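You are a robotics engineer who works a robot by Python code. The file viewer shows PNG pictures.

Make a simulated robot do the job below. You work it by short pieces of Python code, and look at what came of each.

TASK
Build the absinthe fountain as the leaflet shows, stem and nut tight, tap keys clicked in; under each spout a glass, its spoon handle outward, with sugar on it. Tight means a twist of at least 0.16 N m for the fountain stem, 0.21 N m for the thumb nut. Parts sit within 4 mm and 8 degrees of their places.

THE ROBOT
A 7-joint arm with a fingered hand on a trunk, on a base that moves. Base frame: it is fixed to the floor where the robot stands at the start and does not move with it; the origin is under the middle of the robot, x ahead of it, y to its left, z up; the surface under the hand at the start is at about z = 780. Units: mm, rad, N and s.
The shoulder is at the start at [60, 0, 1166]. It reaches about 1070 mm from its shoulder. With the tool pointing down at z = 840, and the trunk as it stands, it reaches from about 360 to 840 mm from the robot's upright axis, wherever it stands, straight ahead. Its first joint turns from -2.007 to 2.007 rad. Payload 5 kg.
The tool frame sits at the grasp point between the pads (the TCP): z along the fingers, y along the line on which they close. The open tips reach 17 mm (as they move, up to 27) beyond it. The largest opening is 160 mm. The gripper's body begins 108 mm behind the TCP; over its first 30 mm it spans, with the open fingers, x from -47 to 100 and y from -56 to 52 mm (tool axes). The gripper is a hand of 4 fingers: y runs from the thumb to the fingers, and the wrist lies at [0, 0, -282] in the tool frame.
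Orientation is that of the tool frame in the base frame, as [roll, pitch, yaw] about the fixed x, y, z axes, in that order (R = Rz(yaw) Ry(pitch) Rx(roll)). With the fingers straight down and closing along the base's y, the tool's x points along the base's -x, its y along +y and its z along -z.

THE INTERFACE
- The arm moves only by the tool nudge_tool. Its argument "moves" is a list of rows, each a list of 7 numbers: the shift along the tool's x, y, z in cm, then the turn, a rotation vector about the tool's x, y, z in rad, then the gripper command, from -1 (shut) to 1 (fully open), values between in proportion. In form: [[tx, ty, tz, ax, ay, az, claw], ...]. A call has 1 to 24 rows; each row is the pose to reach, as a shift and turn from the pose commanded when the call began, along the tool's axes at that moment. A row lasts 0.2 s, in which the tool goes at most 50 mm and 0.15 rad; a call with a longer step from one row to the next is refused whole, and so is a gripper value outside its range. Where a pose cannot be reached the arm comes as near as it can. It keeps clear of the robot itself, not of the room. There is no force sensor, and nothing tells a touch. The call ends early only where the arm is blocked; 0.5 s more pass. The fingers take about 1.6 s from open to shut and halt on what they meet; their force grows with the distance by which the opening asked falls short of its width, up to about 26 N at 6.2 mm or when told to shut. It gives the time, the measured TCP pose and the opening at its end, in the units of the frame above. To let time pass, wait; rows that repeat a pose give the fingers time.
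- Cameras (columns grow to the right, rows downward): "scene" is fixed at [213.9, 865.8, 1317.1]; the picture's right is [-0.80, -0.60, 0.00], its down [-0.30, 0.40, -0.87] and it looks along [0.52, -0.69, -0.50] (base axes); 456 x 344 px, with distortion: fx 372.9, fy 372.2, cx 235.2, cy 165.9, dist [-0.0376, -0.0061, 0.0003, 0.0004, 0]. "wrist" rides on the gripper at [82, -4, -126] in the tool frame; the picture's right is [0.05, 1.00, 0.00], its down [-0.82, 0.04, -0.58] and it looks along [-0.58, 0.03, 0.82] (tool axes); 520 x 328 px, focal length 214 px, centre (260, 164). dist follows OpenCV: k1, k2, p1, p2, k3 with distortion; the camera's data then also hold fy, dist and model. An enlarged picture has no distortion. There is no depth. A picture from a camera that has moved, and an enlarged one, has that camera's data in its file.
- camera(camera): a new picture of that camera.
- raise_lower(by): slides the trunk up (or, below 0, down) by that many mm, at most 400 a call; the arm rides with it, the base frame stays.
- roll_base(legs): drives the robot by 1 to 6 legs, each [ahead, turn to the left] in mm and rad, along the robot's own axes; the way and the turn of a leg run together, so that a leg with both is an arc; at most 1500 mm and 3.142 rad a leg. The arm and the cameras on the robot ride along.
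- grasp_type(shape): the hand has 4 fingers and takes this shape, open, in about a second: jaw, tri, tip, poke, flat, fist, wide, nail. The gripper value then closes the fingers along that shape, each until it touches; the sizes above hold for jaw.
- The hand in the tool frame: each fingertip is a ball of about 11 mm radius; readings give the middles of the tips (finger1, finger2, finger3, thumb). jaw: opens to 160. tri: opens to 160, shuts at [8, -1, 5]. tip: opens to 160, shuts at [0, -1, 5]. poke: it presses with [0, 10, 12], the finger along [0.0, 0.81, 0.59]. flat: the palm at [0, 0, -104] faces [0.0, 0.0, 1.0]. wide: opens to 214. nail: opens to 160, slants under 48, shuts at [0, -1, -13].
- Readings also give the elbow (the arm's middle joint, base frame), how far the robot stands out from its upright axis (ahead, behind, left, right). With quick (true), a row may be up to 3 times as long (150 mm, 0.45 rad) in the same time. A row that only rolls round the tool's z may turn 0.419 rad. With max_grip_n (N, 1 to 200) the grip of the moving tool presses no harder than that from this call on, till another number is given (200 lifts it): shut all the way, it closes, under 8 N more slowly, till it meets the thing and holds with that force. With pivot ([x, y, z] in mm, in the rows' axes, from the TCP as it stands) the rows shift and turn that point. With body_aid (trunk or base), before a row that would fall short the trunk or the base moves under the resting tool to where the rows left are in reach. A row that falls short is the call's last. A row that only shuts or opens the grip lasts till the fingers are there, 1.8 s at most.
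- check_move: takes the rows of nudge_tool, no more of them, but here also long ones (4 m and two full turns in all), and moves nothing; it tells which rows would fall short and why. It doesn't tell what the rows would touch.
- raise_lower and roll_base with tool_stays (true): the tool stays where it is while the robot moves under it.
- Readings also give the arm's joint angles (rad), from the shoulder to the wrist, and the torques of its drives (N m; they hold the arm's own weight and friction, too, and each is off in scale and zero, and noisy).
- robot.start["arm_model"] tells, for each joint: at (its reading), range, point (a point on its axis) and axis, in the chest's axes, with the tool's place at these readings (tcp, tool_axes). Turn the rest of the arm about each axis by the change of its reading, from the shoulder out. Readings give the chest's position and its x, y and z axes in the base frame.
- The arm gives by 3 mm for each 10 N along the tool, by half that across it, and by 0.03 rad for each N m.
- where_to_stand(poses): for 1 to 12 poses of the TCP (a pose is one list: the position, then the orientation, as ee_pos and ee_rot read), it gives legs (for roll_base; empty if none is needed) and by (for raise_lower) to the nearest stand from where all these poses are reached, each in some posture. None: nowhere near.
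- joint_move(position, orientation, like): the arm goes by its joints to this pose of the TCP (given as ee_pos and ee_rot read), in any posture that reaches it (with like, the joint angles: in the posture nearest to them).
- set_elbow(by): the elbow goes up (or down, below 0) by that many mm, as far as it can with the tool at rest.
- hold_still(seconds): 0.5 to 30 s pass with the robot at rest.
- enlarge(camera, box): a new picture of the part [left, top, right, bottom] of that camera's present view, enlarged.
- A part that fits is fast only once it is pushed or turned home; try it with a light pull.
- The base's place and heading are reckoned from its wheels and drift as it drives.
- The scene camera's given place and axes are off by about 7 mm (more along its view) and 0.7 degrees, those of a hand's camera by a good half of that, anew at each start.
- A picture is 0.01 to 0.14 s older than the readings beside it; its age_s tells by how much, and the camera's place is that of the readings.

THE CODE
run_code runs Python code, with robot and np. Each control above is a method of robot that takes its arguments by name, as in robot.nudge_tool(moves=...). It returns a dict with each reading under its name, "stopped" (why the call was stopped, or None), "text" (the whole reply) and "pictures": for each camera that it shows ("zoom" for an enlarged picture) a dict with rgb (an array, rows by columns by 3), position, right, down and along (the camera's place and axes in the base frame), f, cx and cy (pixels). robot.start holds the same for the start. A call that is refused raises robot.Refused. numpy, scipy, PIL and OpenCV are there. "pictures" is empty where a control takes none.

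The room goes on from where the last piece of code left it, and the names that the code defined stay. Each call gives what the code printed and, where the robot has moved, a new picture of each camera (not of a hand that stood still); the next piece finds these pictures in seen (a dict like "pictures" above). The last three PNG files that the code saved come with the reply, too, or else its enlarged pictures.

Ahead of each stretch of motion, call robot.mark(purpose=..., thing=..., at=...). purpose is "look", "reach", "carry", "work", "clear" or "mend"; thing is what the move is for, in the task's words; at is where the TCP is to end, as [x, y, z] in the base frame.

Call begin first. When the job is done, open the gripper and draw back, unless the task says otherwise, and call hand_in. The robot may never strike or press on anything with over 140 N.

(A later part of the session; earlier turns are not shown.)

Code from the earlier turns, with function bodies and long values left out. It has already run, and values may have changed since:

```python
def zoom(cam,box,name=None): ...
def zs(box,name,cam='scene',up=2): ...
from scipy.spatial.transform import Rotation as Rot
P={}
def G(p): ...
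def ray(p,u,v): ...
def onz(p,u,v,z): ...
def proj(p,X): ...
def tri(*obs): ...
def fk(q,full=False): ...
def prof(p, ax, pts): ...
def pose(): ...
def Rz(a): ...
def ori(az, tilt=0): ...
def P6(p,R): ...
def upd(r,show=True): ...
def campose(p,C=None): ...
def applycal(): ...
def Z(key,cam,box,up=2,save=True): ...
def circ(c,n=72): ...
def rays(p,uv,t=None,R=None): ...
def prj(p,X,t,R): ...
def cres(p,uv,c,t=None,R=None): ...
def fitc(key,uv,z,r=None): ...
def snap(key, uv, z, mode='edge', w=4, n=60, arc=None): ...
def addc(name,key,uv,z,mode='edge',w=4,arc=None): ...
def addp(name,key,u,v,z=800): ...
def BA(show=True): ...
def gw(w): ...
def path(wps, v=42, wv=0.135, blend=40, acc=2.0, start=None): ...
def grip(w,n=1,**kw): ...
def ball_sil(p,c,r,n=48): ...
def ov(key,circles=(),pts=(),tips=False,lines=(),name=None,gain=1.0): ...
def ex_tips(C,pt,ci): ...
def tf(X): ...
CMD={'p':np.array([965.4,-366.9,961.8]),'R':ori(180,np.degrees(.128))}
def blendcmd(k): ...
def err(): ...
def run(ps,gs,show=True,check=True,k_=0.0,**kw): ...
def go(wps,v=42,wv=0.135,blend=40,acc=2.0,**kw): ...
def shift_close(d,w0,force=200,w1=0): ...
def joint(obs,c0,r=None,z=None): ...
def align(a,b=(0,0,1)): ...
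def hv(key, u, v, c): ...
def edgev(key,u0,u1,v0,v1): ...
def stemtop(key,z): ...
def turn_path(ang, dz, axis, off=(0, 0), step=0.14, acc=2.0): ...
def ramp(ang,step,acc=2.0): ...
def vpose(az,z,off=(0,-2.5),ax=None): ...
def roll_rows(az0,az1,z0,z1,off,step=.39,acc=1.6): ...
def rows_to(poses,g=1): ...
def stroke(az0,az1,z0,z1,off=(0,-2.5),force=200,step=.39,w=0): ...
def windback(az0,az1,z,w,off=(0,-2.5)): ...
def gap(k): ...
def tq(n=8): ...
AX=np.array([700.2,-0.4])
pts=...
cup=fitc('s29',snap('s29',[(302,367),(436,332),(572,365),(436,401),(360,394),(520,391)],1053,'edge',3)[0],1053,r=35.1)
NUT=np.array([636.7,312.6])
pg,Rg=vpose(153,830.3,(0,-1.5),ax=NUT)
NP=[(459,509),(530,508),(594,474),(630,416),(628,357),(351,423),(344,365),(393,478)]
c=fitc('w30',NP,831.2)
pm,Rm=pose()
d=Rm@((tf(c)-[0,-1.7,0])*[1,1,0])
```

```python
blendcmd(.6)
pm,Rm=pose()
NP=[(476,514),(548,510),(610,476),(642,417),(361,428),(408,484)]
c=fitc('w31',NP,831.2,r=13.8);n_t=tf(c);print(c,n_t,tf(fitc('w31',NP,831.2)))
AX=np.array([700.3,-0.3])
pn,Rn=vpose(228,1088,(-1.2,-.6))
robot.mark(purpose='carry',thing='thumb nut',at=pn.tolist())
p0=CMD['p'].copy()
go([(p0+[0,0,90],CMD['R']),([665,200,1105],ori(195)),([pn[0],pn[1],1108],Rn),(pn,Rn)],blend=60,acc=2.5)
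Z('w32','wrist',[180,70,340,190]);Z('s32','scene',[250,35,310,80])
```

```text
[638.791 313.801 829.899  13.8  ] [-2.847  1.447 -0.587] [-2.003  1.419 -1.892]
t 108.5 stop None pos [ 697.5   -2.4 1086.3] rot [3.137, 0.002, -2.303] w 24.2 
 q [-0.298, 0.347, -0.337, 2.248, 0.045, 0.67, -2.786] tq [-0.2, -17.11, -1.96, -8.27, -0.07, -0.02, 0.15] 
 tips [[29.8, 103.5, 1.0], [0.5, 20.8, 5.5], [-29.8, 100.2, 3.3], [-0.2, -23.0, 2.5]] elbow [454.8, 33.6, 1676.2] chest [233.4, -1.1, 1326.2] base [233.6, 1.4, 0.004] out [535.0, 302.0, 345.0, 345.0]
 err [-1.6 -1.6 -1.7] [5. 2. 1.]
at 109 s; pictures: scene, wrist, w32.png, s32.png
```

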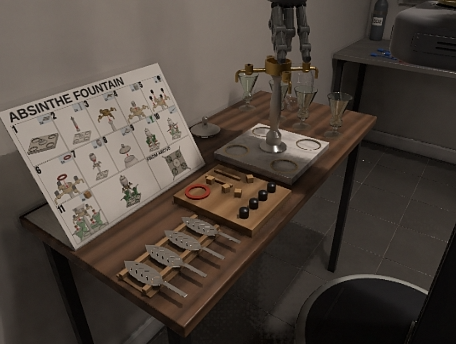

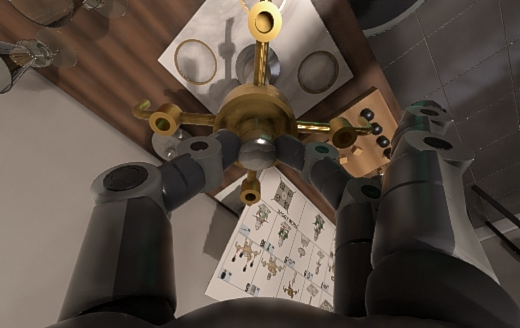

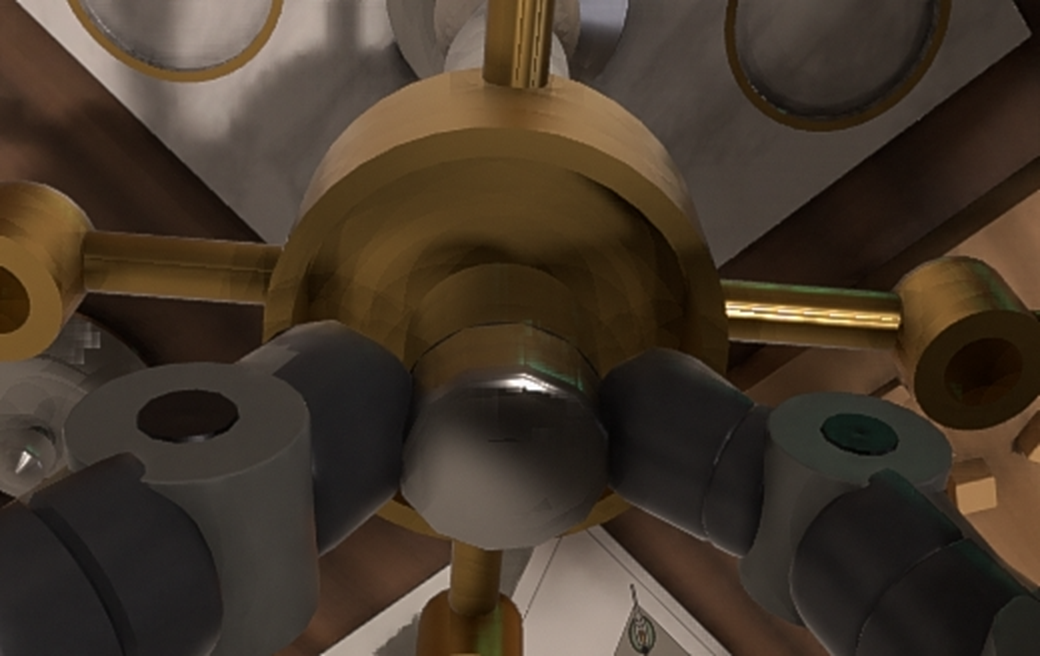

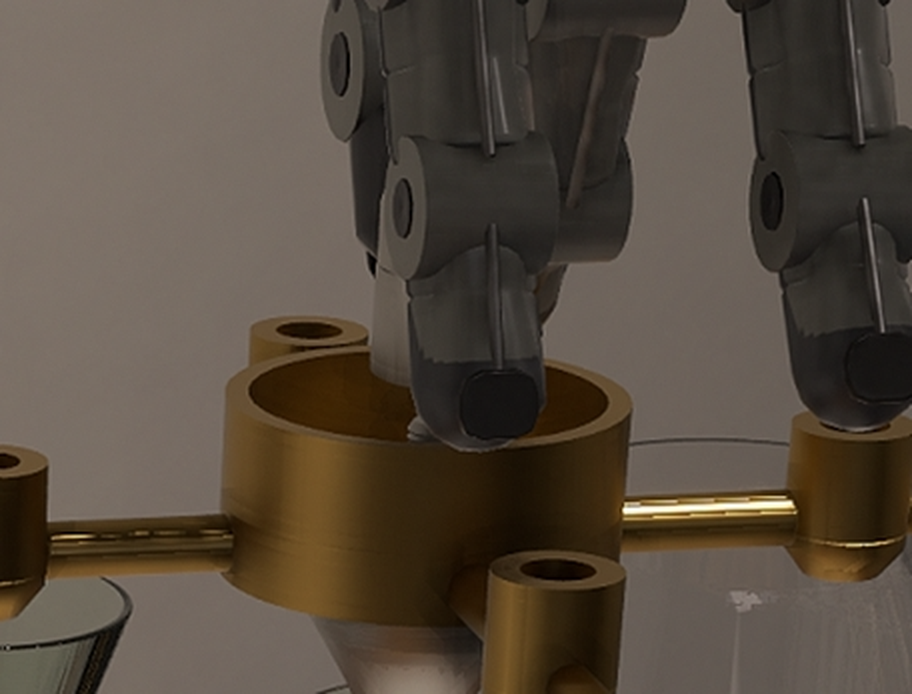

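```python
_p,_R=np.array(robot.start['ee_pos']),Rot.from_euler('xyz',robot.start['ee_rot']).as_matrix()
CT=[]
for k,p in P.items():
    if p['cam']=='wrist' and 'pose' in p: CT.append((k,p['pose'][1].T@(p['nom'][0]-p['pose'][0]),Rot.from_matrix(p['pose'][1].T@p['nom'][1]).as_rotvec()))
ct=np.median([c[1] for c in CT],0);cR=Rot.from_rotvec(np.median([c[2] for c in CT],0)).as_matrix();print(ct);print([(c[0],(c[1]-ct).round(1)) for c in CT if np.linalg.norm(c[1]-ct)>.5])
def ppose(key):
    t,R=G(key)['nom'];U,_,Vt=np.linalg.svd(R);Rt=U@Vt@cR.T;return t-Rt@ct,Rt
def ptf(key,X):
    p,R=ppose(key);return R.T@(np.array(X[:3])-p)
print(ppose('w31')[0],ptf('w31',c),ppose('w32')[0])
co,_=snap('w32',[(265,320),(300,225),(385,155),(495,127),(610,160),(695,250),(728,350),(400,527),(600,520)],1053.5,'edge',4,n=120)
cup=fitc('w32',co,1053.5,r=35.15);print('cup',cup,fitc('w32',co,1053.5))
nt=fitc('w32',[(484,548),(537,545),(583,520),(607,476),(402,485),(436,526)],1088,r=13.8);print('nut top',nt,ptf('w32',nt))
nm=fitc('w32',[(413,364),(440,340),(470,327),(510,321),(555,335),(590,364)],1076,r=14.0);print('nut mid',nm)
nb=fitc('w32',[(418,320),(440,285),(470,268),(505,263),(545,272),(575,297)],1058,r=14.0);print('nut bottom',nb)
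for X in(nt,): print(hv('s32',374,300,X)[0],hv('s32',371,365,X)[0],hv('s32',224,400,cup)[0],hv('s32',632,405,cup)[0])
print(prof('s32',nt[:2],[(371,370)]))
```

```text
[  81.416   -4.483 -125.982]
[('w2_stem', array([0.2, 0.7, 0. ])), ('w2_R', array([0.2, 0.7, 0. ])), ('w2_tips', array([0.2, 0.7, 0. ])), ('w3', array([ 0.4, -0.4, -0.4])), ('w4', array([-0.3,  0.3,  2.1])), ('w7', array([-0.1,  0.8,  0.2])), ('w8', array([-0.2,  0. ,  0.6])), ('w9', array([-0.3, -1. ,  0.5])), ('w9b', array([-0.3, -1. ,  0.5])), ('w9t', array([-0.3, -1. ,  0.5])), ('w9p', array([-0.3, -1. ,  0.5])), ('w10b', array([-0.3, -0. , -0.9])), ('w10', array([-0.3, -0. , -0.9])), ('w11b', array([ 0.3, -0.4, -1. ])), ('w11', array([ 0.3, -0.4, -1. ])), ('w12', array([ 1.4,  1. , -1.1])), ('w13', array([ 0.1,  0.7, -0. ])), ('w13p', array([ 0.1,  0.7, -0. ])), ('w14p', array([1.7, 1.2, 0.2])), ('w14', array([1.7, 1.2, 0.2])), ('w15', array([0.7, 0.8, 0.3])), ('w19', array([-0.7,  1.5, -1.5])), ('w20', array([ 0.1, -0.7,  1.1])), ('w21', array([-0.8, -0.5,  0.3])), ('w22', array([-0.3, -0.2, -1.7])), ('w23', array([-0.1,  0.2, -1.6])), ('w24', array([-0.3,  0.7,  0.7])), ('w25', array([-0.6, -0.9,  1.4])), ('w26', array([ 0. , -0.8, -1.7])), ('w26h', array([ 0. , -0.8, -1.7])), ('w27h', array([ 0. ,  1.7, -0.7])), ('w28', array([-0.5,  0.2,  0.1])), ('w28t', array([-0.5,  0.2,  0.1])), ('w29', array([ 0.7, -1.6,  0.8])), ('w29a', array([ 0.7, -1.6,  0.8])), ('w30', array([ 0.4, -0.4, -0.1])), ('w31', array([-0.5,  1.2, -0.2])), ('w32', array([-0.2, -0. , -1. ]))]
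[636.441 314.584 829.452] [-2.451  0.37  -0.437] [ 697.78    -2.495 1087.254]
cup [ 702.003    0.485 1054.424   35.15 ] [ 702.323    0.855 1053.5     35.355]
nut top [ 700.936    1.349 1083.95    13.8  ] [-4.963  0.222  3.312]
nut mid [ 698.746   -1.7   1077.898   14.   ]
nut bottom [ 702.559    2.683 1045.645   14.   ]
-8.619519840236904 -8.489987582178907 -32.989018272313196 37.04088264591143
[(8.4, 1058.6)]
at 109 s; pictures: none, as the robot has not moved
```

```python
Z('w32n','wrist',[222,108,292,176],save=False)
def vax(c,z0,z1): return ([c[0],c[1],z0],[c[0],c[1],z1])
cn=[698.9,-0.95]
ov('w32n',circles=[[*cn,1088.5,13.8],[*cn,1076.5,14],[*cn,1058.5,14]],gain=2.2)
```

```text
at 109 s; pictures: w32n.png
```

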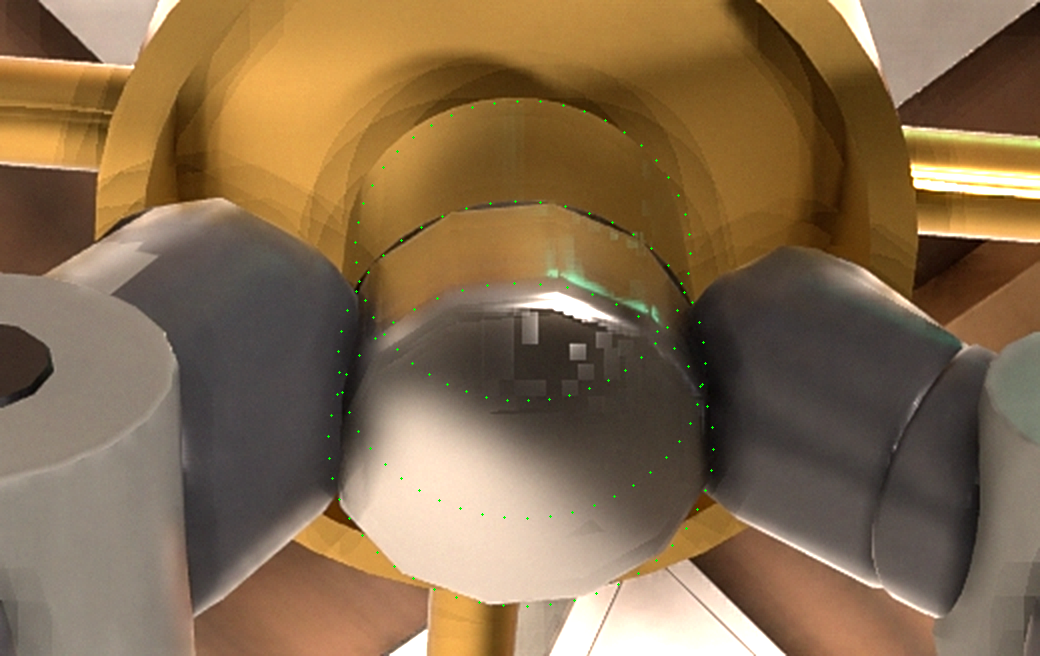

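```python
p0=CMD['p'].copy();R=CMD['R']
run([(p0+[3.1*f,2.2*f,-dz],R) for f,dz in((.7,1.5),(1,4),(1,7),(1,10),(1,13))],[-1]*5)
Z('w33n','wrist',[222,108,292,176],save=False);Z('s33','scene',[250,35,310,80]);Z('w33','wrist',[180,70,340,190])
ov('w33n',gain=2.2)
```

```text
t 109.8 stop None pos [ 700.8   -0.5 1073.1] rot [3.136, 0.0, -2.305] w 23.6 
 q [-0.29, 0.382, -0.319, 2.243, 0.072, 0.637, -2.78] tq [-0.15, -17.93, -2.37, -7.99, 0.07, -0.05, 0.14] 
 tips [[29.8, 103.5, 1.0], [0.5, 20.8, 5.5], [-29.8, 100.2, 3.3], [-0.2, -23.0, 2.5]] elbow [468.2, 39.4, 1672.5] chest [233.4, -1.4, 1326.2] base [233.6, 1.4, 0.004] out [537.0, 302.0, 345.0, 345.0]
 err [-1.4 -1.9 -1.9] [ 4.  4. -1.]
at 110 s; pictures: scene, wrist, s33.png, w33.png, w33n.png
```

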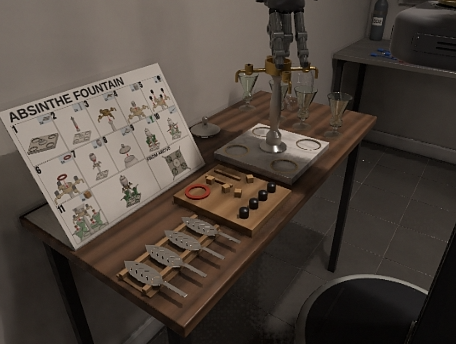

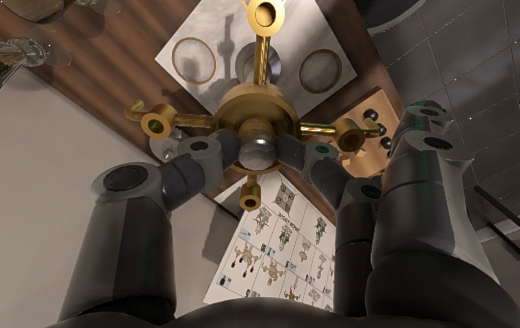

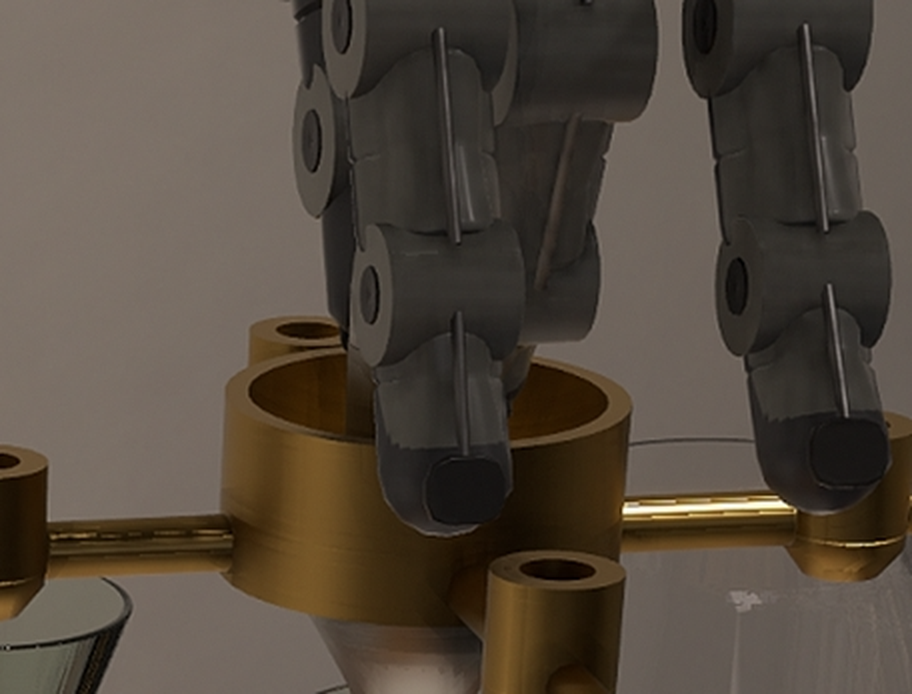

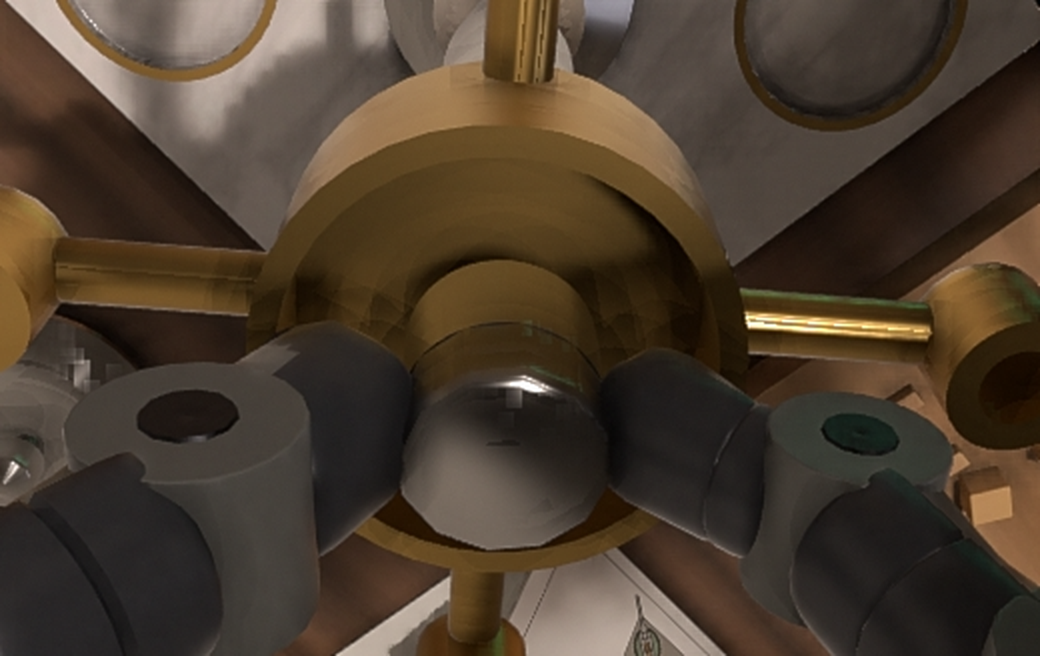

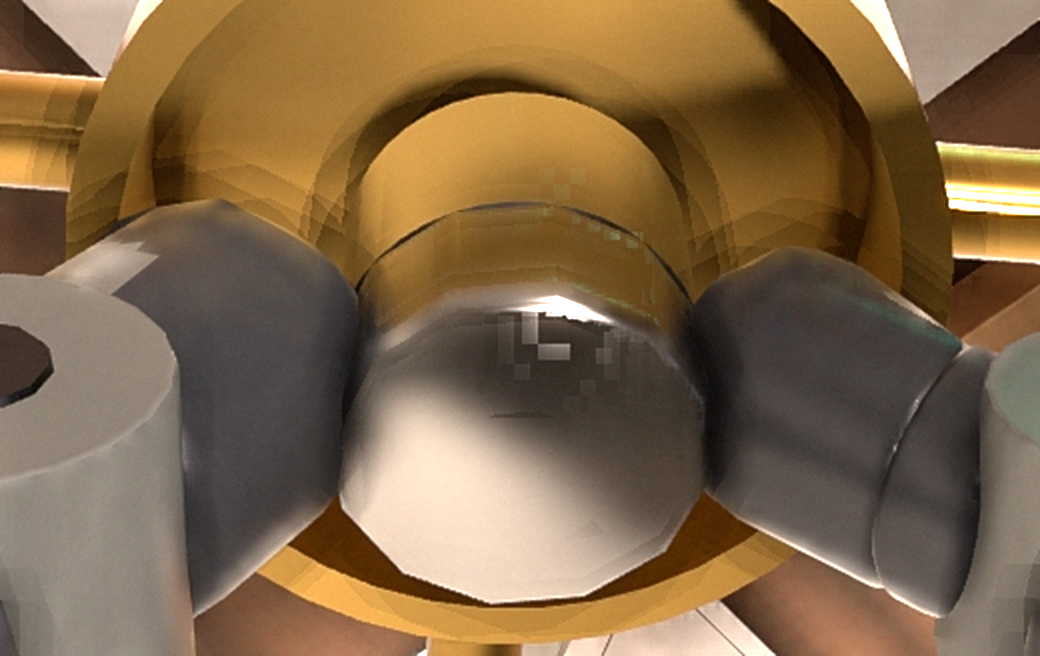

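```python
CMD['p']=CMD['p']+[-1.3,-1.5,-1.4];CMD['R']=Rot.from_rotvec([.004,.003,0]).as_matrix()@CMD['R']
p0=CMD['p'].copy();R=CMD['R'];print(p0)
run([(p0+[-.2,-.2,-dz],R) for dz in(2,4,5.5,6.5)],[-1]*4)
Z('w34n','wrist',[222,108,292,176],save=False);Z('s34','scene',[250,35,310,80]);Z('w34','wrist',[180,70,340,190])
ov('w34n',gain=2.2)
def cupfit(key,guess=None):
    g=[*AX,1053.5,35.15] if guess is None else guess
    co,_=snap(key,g,1053.5,'edge',10,n=120,arc=lambda u,v:v<310 or (v>540 and 380<u<640));c=fitc(key,co,1053.5,r=35.15);return c,ptf(key,c)
print(cupfit('w33'),cupfit('w34'),ptf('w32',cup))
```

```text
[ 700.851   -0.09  1073.6  ]
t 110.7 stop None pos [ 701.1   -1.3 1069.6] rot [3.133, 0.002, -2.306] w 23.7 
 q [-0.279, 0.393, -0.312, 2.244, 0.084, 0.623, -2.787] tq [-0.45, -16.72, -0.93, -8.45, 0.21, -0.31, 0.09] 
 tips [[29.8, 103.5, 1.0], [0.5, 20.8, 5.5], [-29.8, 100.2, 3.3], [-0.2, -23.0, 2.5]] elbow [472.9, 36.9, 1666.7] chest [232.7, -0.9, 1324.7] base [233.6, 1.4, 0.004] out [537.0, 302.0, 345.0, 345.0]
 err [ 0.4 -1.   2.5] [ 3.  2. -2.]
(array([ 701.728,   -0.117, 1052.398,   35.15 ]), array([-0.82 , -1.054, 20.031])) (array([ 700.247,   -1.153, 1056.656,   35.15 ]), array([ 0.443,  0.299, 12.333])) [-4.996 -1.279 32.831]
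at 111 s; pictures: scene, wrist, s34.png, w34.png, w34n.png
```

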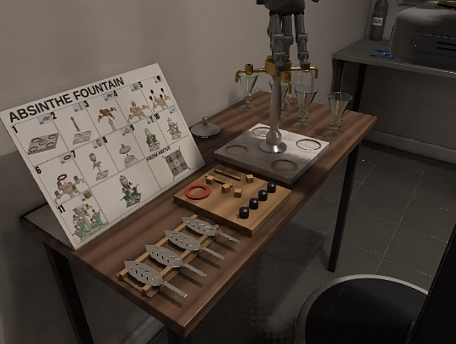

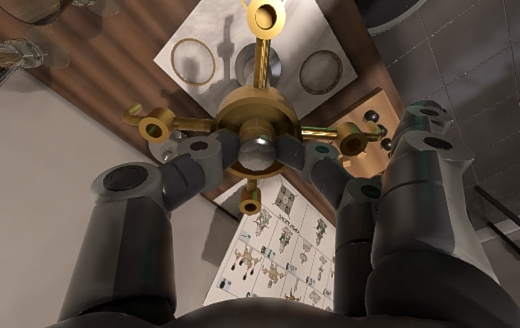

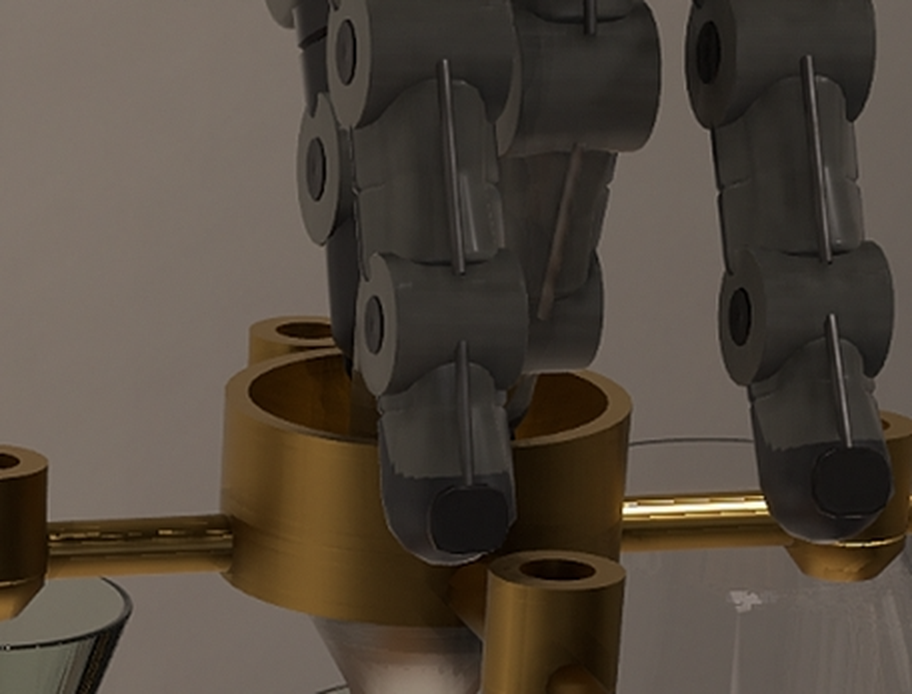

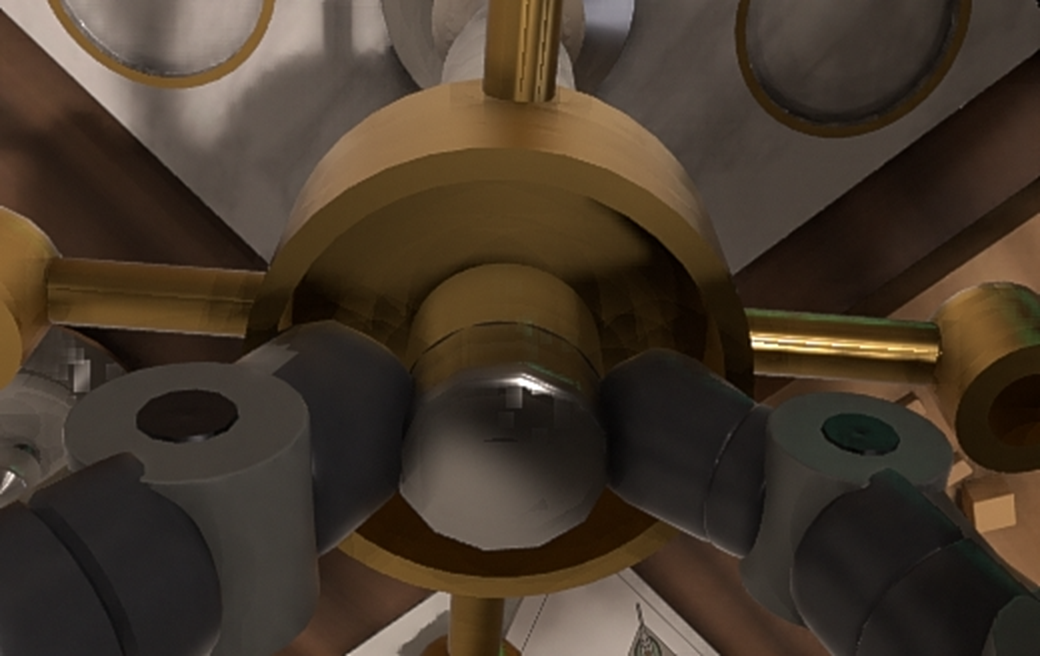

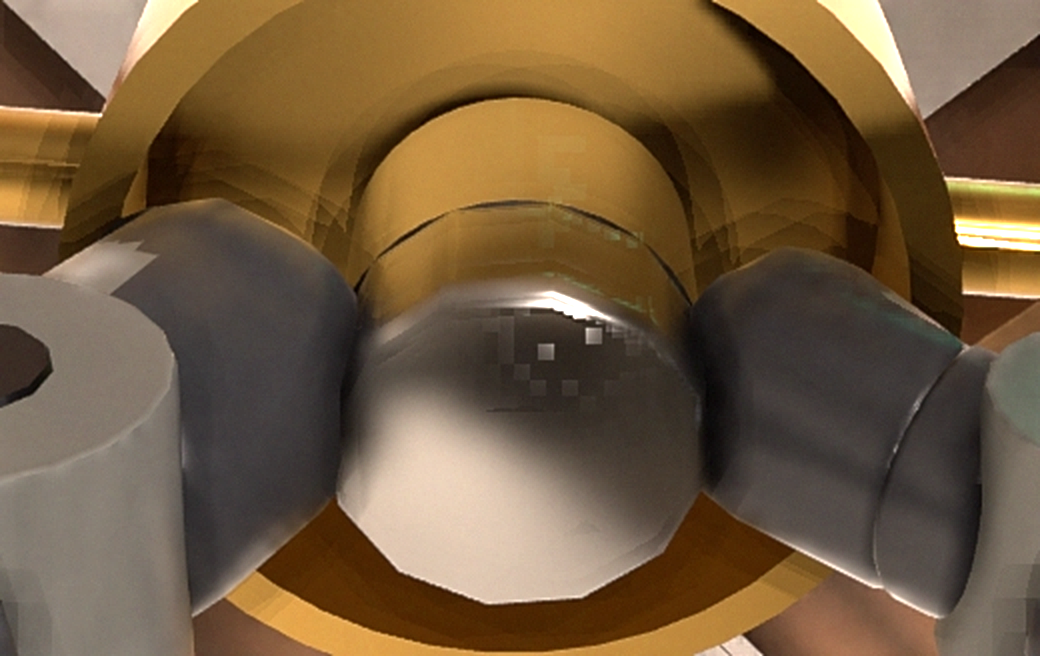

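```python
co,_=snap('w34',[(250,320),(300,228),(400,165),(495,147),(600,168),(690,240),(750,345),(500,596),(380,572),(620,568)],1053.5,'edge',3,n=120,arc=lambda u,v:v<310 or (v>540 and 380<u<640));c=fitc('w34',co,1053.5,r=35.15);off=ptf('w34',c);print(c,off)
print('axis by cmd',CMD['p']+CMD['R']@off)
robot.mark(purpose='work',thing='thumb nut',at=[700,0,1067.5])
AX=np.array([700.8,-0.2]);OFF=(float(off[0]),float(off[1]));print(vpose(228,1068,OFF)[0],CMD['p'])
ps=roll_rows(228,-61,1068.0,1067.4,OFF,step=.33);run(ps,[-1]*len(ps))
Z('s35','scene',[255,38,305,76]);Z('s35m','scene',[235,25,325,93]);Z('w35','wrist',[180,70,340,190])
```

```text
[ 702.683   -0.073 1053.85    35.15 ] [-1.987 -0.802 15.136]
axis by cmd [ 702.531    0.71  1051.962]
[ 698.875   -1.14  1068.   ] [ 700.651   -0.29  1067.1  ]
t 114.5 stop None pos [ 701.1   -0.4 1067.3] rot [-3.139, -0.005, -1.07] w 23.6 
 q [-1.119, 1.115, -1.417, 2.248, 0.899, 1.386, 1.211] tq [-0.11, -16.25, -13.46, -6.08, 0.63, 0.01, 0.24] 
 tips [[29.8, 103.5, 1.0], [0.0, 21.0, 5.8], [-29.8, 100.2, 3.3], [-0.2, -23.0, 2.5]] elbow [480.2, 297.7, 1489.6] chest [232.1, -0.7, 1325.7] base [233.6, 1.4, 0.004] out [545.0, 302.0, 384.0, 345.0]
 err [ 0.   1.9 -0.1] [-3. -5. -5.]
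at 114 s; pictures: scene, wrist, s35.png, s35m.png, w35.png
```

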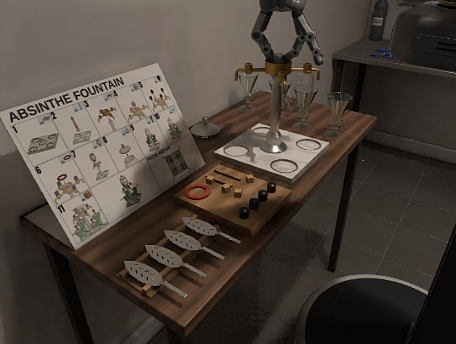

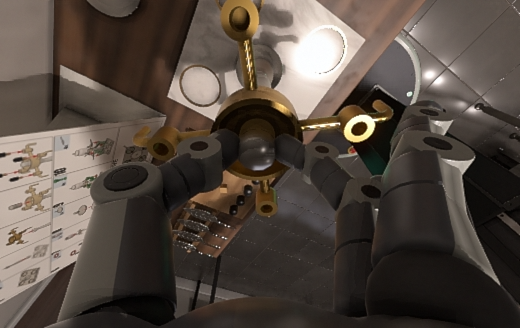

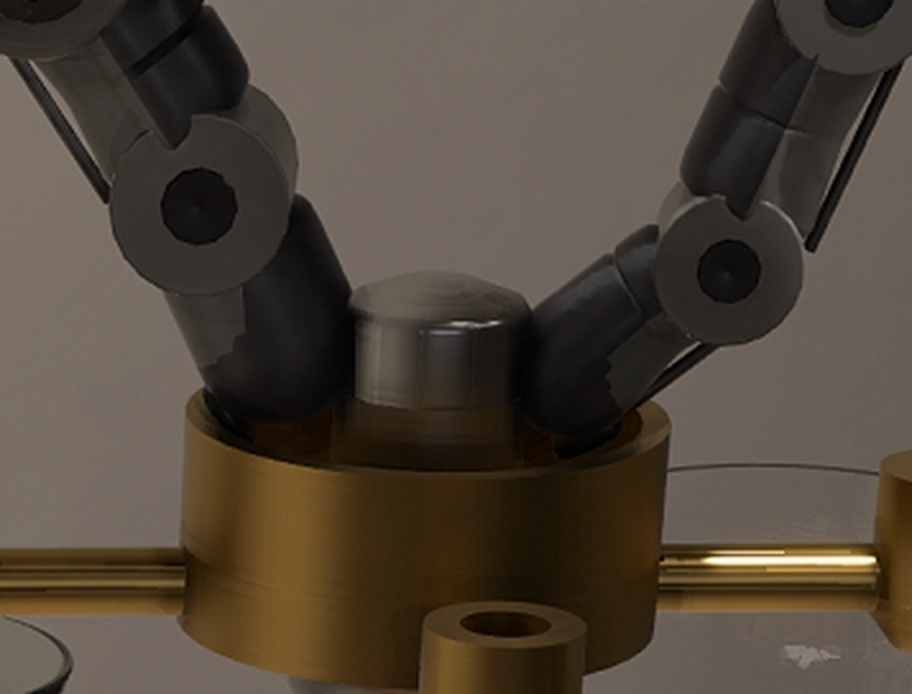

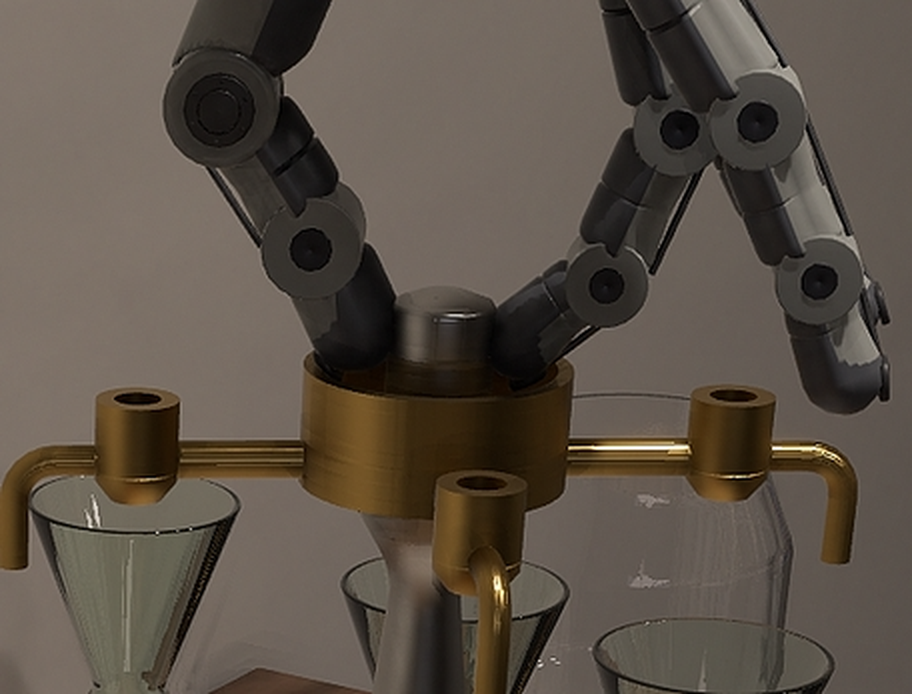

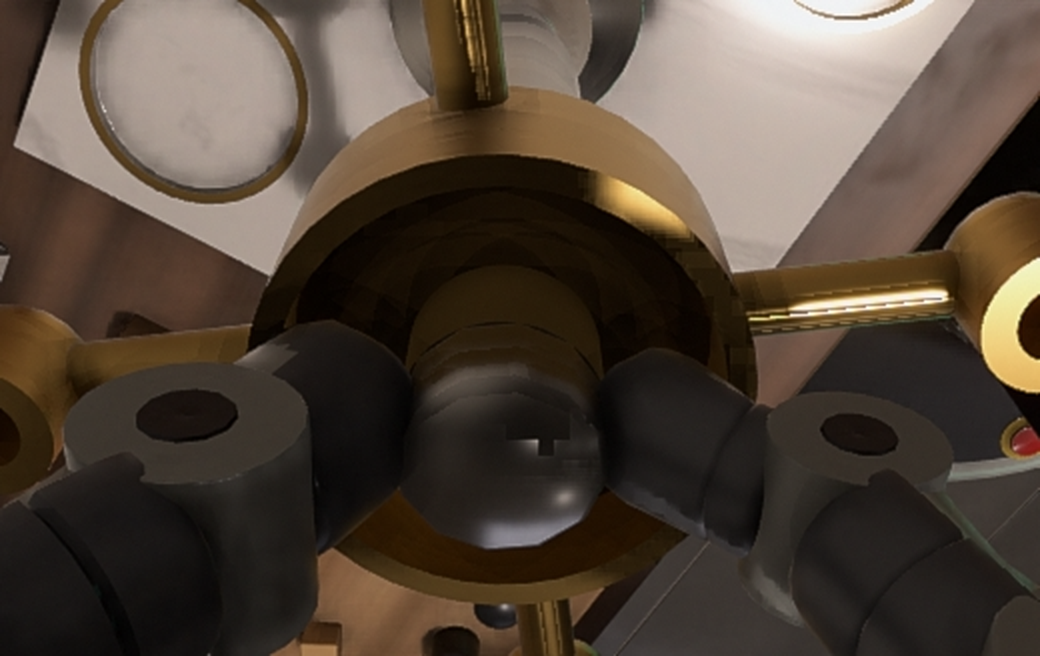

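```python
Z('s_m0','scene',[235,25,325,93],save=False)
def nutback(az0,az1,zg,off=(0,-1)):
    p0=CMD['p'].copy();R=CMD['R']
    ps=[(p0+[0,0,2],R),(p0*[1,1,0]+[0,0,1075],R),vpose(az0,1077,off)]+roll_rows(az0,az1,1077,1076,off)+[vpose(az1,1072.5,off),vpose(az1,zg,off)]
    gs=[-1,gw(33)]+[gw(39)]*(len(ps)-4)+[gw(33)]*2
    return run(ps,gs)
def nutinfo(k):
    Z('s'+k,'scene',[235,25,325,93]);Z('s'+k+'n','scene',[255,38,305,76])
AX=np.array([700.7,0.1])
nutback(-61,239,1070.2);Z('w36','wrist',[180,70,340,190])
stroke(239,-91,1070.0,1069.3,off=(0,-1));nutinfo('37')
```

```text
t 119.1 stop None pos [ 701.4   -1.6 1073.1] rot [-3.131, 0.003, -2.108] w 33.0 
 q [-0.159, 0.367, -0.169, 2.253, -0.037, 0.604, -2.859] tq [-0.08, -14.34, -1.34, -5.32, -0.02, -0.02, 0.29] 
 tips [[30.0, 123.2, -12.4], [0.3, 26.7, 6.3], [-29.7, 121.3, -11.8], [0.2, -27.3, 2.4]] elbow [467.9, 18.7, 1672.7] chest [232.1, -0.5, 1326.2] base [233.6, 1.4, 0.004] out [546.0, 302.0, 345.0, 345.0]
 err [ 1.6 -2.2  2.9] [ -3. -11.   4.]
t 123.1 stop None pos [ 700.8    1.  1069.9] rot [-3.14, -0.001, -1.586] w 22.2 
 q [-1.126, 1.112, -1.419, 2.25, 0.892, 1.389, 1.731] tq [0.76, -15.21, -12.49, -2.26, -0.62, -0.59, 0.13] 
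 tips [[30.3, 95.7, 3.3], [-0.1, 21.5, 5.7], [-29.9, 94.7, 4.4], [0.1, -23.2, 3.9]] elbow [477.0, 297.8, 1490.1] chest [232.5, -0.3, 1326.0] base [233.7, 1.4, 0.004] out [546.0, 302.0, 384.0, 345.0]
 err [1.1 0.9 0.6] [-1. -2.  2.]
at 123 s; pictures: scene, wrist, w36.png, s37.png, s37n.png
```

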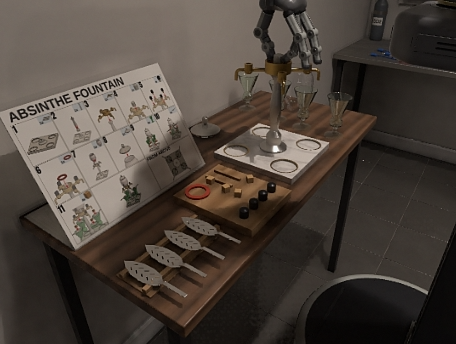

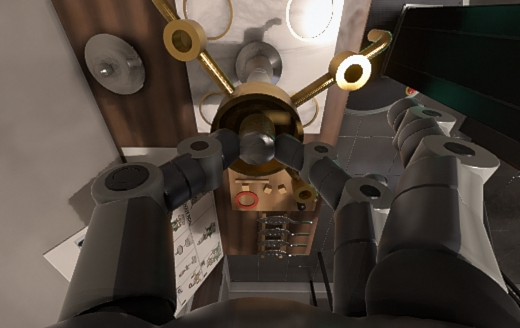

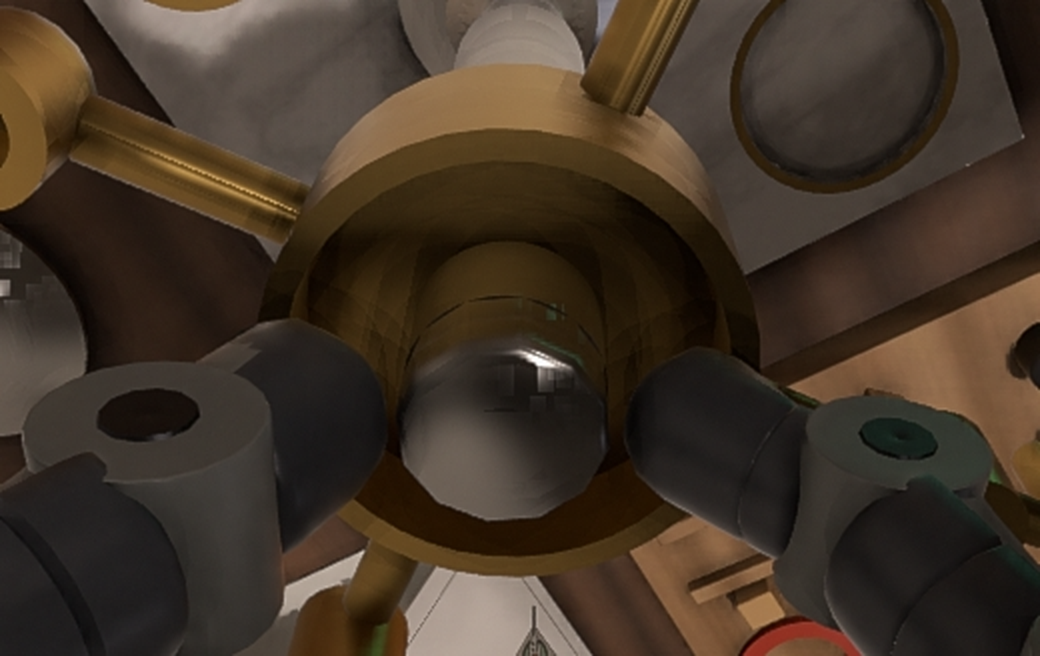

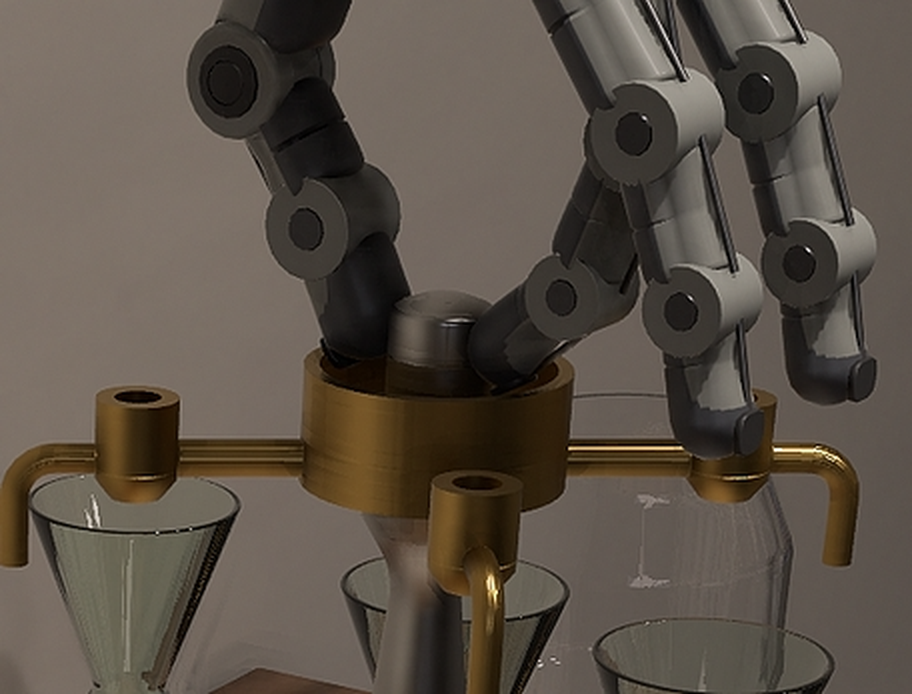

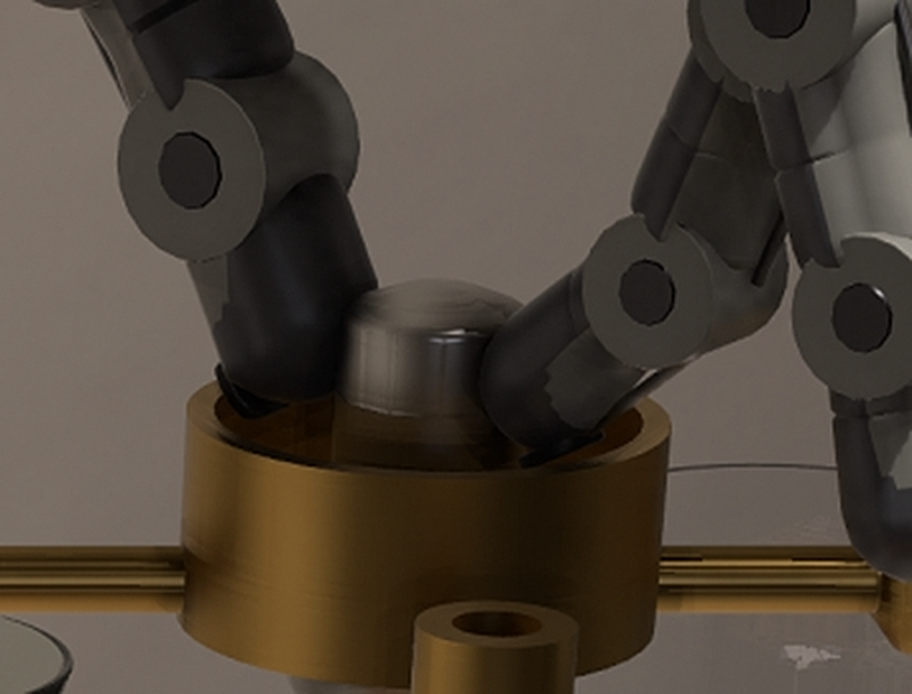

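```python
def nutcycle(az0,az1,az2,zg=1069.8,z1=1069.3,off=(0,-1)):
    p0=CMD['p'].copy();R=CMD['R']
    ps=[(p0+[0,0,2],R),(p0*[1,1,0]+[0,0,1076],R),vpose(az0,1079,off)]+roll_rows(az0,az1,1079,1078,off)+[vpose(az1,1075,off)]
    gs=[-1,gw(32)]+[gw(38)]*(len(ps)-3)+[gw(33)]
    run(ps,gs,show=False)
    ps=[vpose(az1,1072.5,off),vpose(az1,zg,off),vpose(az1,zg,off)]+roll_rows(az1,az2,zg,z1,off)
    run(ps,[gw(29.5),gw(26)]+[-1]*(len(ps)-2))
nutcycle(-91,239,-91);nutinfo('38');print(edgev('s38n',420,445,265,430),edgev('s37n',420,445,265,430),edgev('s35',420,445,265,430))
```

```text
t 132.6 stop None pos [ 700.8    1.1 1069.3] rot [3.139, 0.0, -1.596] w 25.0 
 q [-1.114, 1.073, -1.396, 2.244, 0.88, 1.347, 1.77] tq [0.49, -16.36, -12.83, -5.79, 0.06, -0.43, 0.09] 
 tips [[29.3, 99.3, 3.3], [-0.2, 20.9, 4.3], [-30.0, 94.2, 3.6], [0.1, -23.3, 3.2]] elbow [479.7, 290.2, 1508.1] chest [234.9, -0.4, 1326.0] base [233.6, 1.4, 0.004] out [548.0, 302.0, 377.0, 345.0]
 err [1.1 1.  0. ] [ 0.  3. -8.]
[(286, -10), (309, -4), (328, -5), (336, -16), (342, -6), (346, 29), (350, -21), (420, -5)] [(278, -9), (301, -4), (328, -14), (331, 5), (334, -12), (338, 27), (342, -24)] [(271, -8), (293, -6), (306, 4), (311, -4), (320, -11), (326, -9), (330, 32), (334, -30), (407, -9), (411, 8)]
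at 133 s; pictures: scene, wrist, s38.png, s38n.png
```

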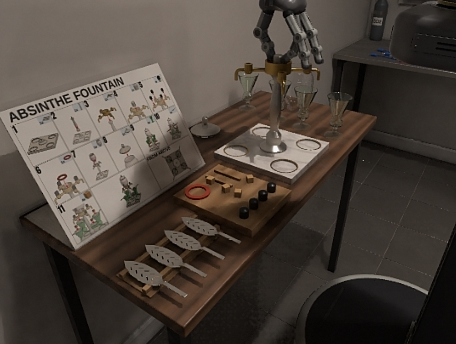

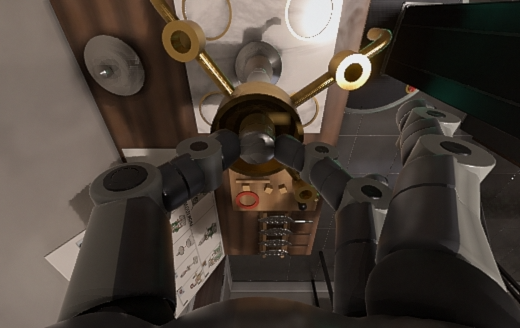

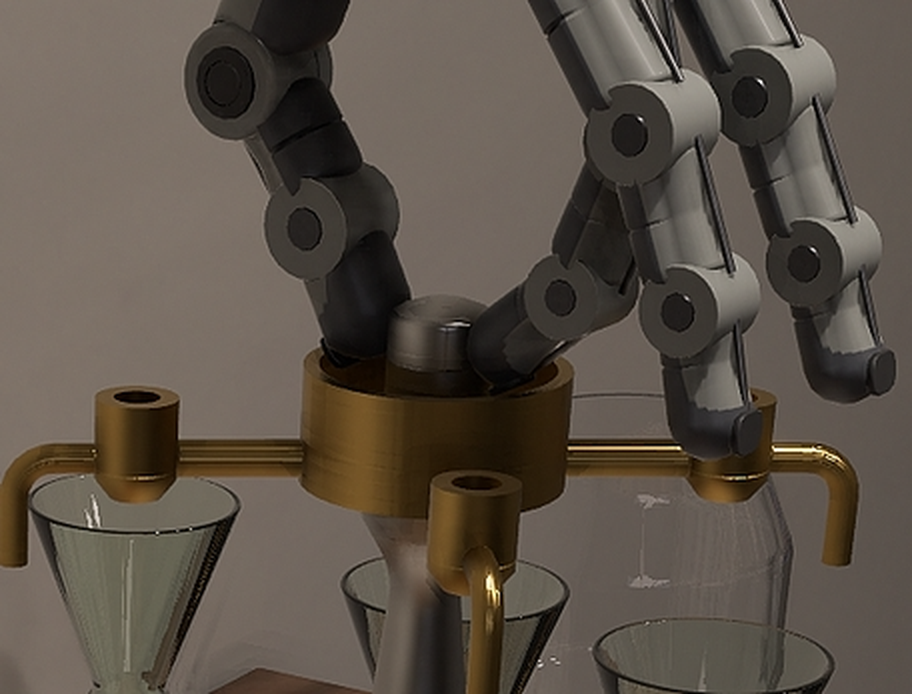

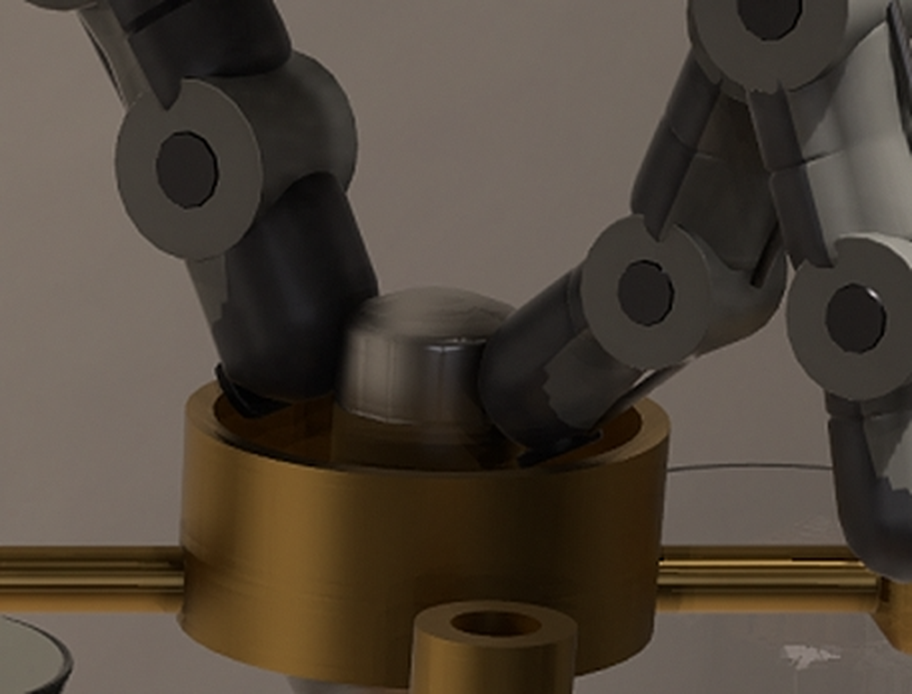

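```python
def sockang(key,uvs,z=1045.4,c=None):
    X=np.array([onz(key,*uv,z) for uv in uvs]);return X
X0=sockang('s29',[(143,408),(522,481),(720,384),(359,322)]);c0=X0.mean(0);print(c0,np.degrees(np.arctan2(*(X0-c0)[:,[1,0]].T))%90,np.linalg.norm((X0-c0)[:,:2],axis=1))
X1=sockang('s38',[(137,397),(476,483)]);print(np.degrees(np.arctan2(*(X1-c0)[:,[1,0]].T))%90)
Z('w38','wrist',[140,0,400,164])
```

```text
[ 701.681   -3.036 1045.4  ] [45.897 46.112 46.049 46.152] [78.001 78.695 78.054 78.488]
[38.032 37.723]
at 133 s; pictures: w38.png
```

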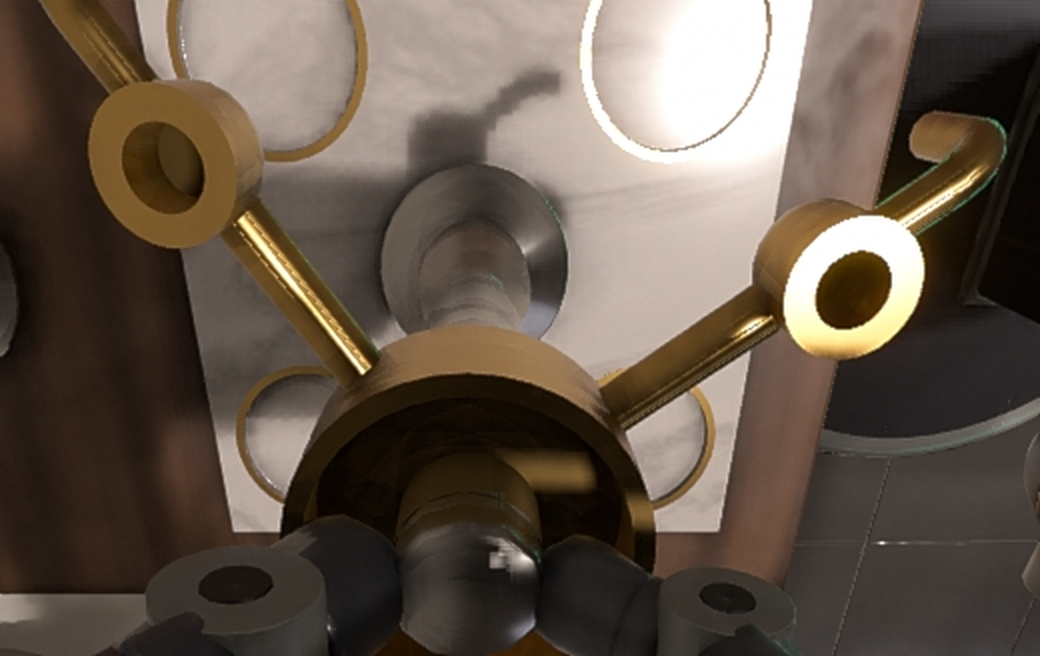

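```python
a,b=onz('w38',163,167,1045.4),onz('w38',854,290,1045.4);print(a,b,np.linalg.norm(a-b),(np.degrees(np.arctan2(*(a-b)[[1,0]]))+45)%90)
robot.mark(purpose='mend',thing='manifold with the four spouts',at=[700,0,1049])
CMD['p']=CMD['p']+[.7,.7,0];AX=np.array([700.9,0.2])
p0=CMD['p'].copy();R=CMD['R'];o=(0,-1.5)
ps=[(p0+[0,0,2],R),(p0+[0,0,7],R),vpose(-93,1077,o),vpose(-95,1076,o),vpose(-96,1068,o),vpose(-96,1056,o),vpose(-96,1050,o),vpose(-96,1049,o)]
run(ps,[-1,gw(36),gw(58),gw(80),gw(88),gw(88),gw(88),gw(88)])
ps=[vpose(-96,1049,o)]+[vpose(-96+a,1049,o) for a in(2,5,8,9)]
run(ps,[-1]*5,max_grip_n=12)
Z('w39','wrist',[130,0,390,230]);Z('s39','scene',[235,25,325,93])
```

```text
[ 749.013  -61.098 1045.4  ] [ 638.914  -46.574 1045.4  ] 111.05298958124345 37.48473227681891
t 134.6 stop None pos [ 705.6   -0.5 1065.9] rot [3.116, -0.001, -1.674] w 77.2 
 q [-1.086, 1.098, -1.386, 2.211, 0.86, 1.381, 1.843] tq [-0.53, -7.45, 5.01, 9.01, -2.15, 0.46, 0.08] 
 tips [[30.1, 124.1, -14.8], [0.4, 39.5, 0.9], [-30.0, 124.5, -13.7], [-0.1, -57.0, 3.9]] elbow [491.2, 288.5, 1495.7] chest [234.7, -0.7, 1326.3] base [233.8, 1.4, 0.004] out [570.0, 302.0, 376.0, 345.0]
 err [ 6.2 -0.9 16.9] [ 2. 26.  2.]
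t 137.2 stop None pos [ 700.8   -0.6 1058.7] rot [3.128, -0.001, -1.534] w 50.4 
 q [-1.093, 1.079, -1.361, 2.236, 0.894, 1.325, 1.714] tq [0.43, -11.73, -4.21, -0.13, -0.16, -0.76, -0.28] 
 tips [[30.0, 99.1, 2.7], [0.4, 20.6, 1.0], [-29.7, 96.5, 2.8], [0.1, -42.9, 3.4]] elbow [484.7, 286.2, 1501.9] chest [231.4, 0.1, 1325.3] base [233.6, 1.4, 0.004] out [559.0, 302.0, 375.0, 345.0]
 err [ 1.4 -0.7  9.7] [ -2.  14. -16.]
at 137 s; pictures: scene, wrist, w39.png, s39.png
```

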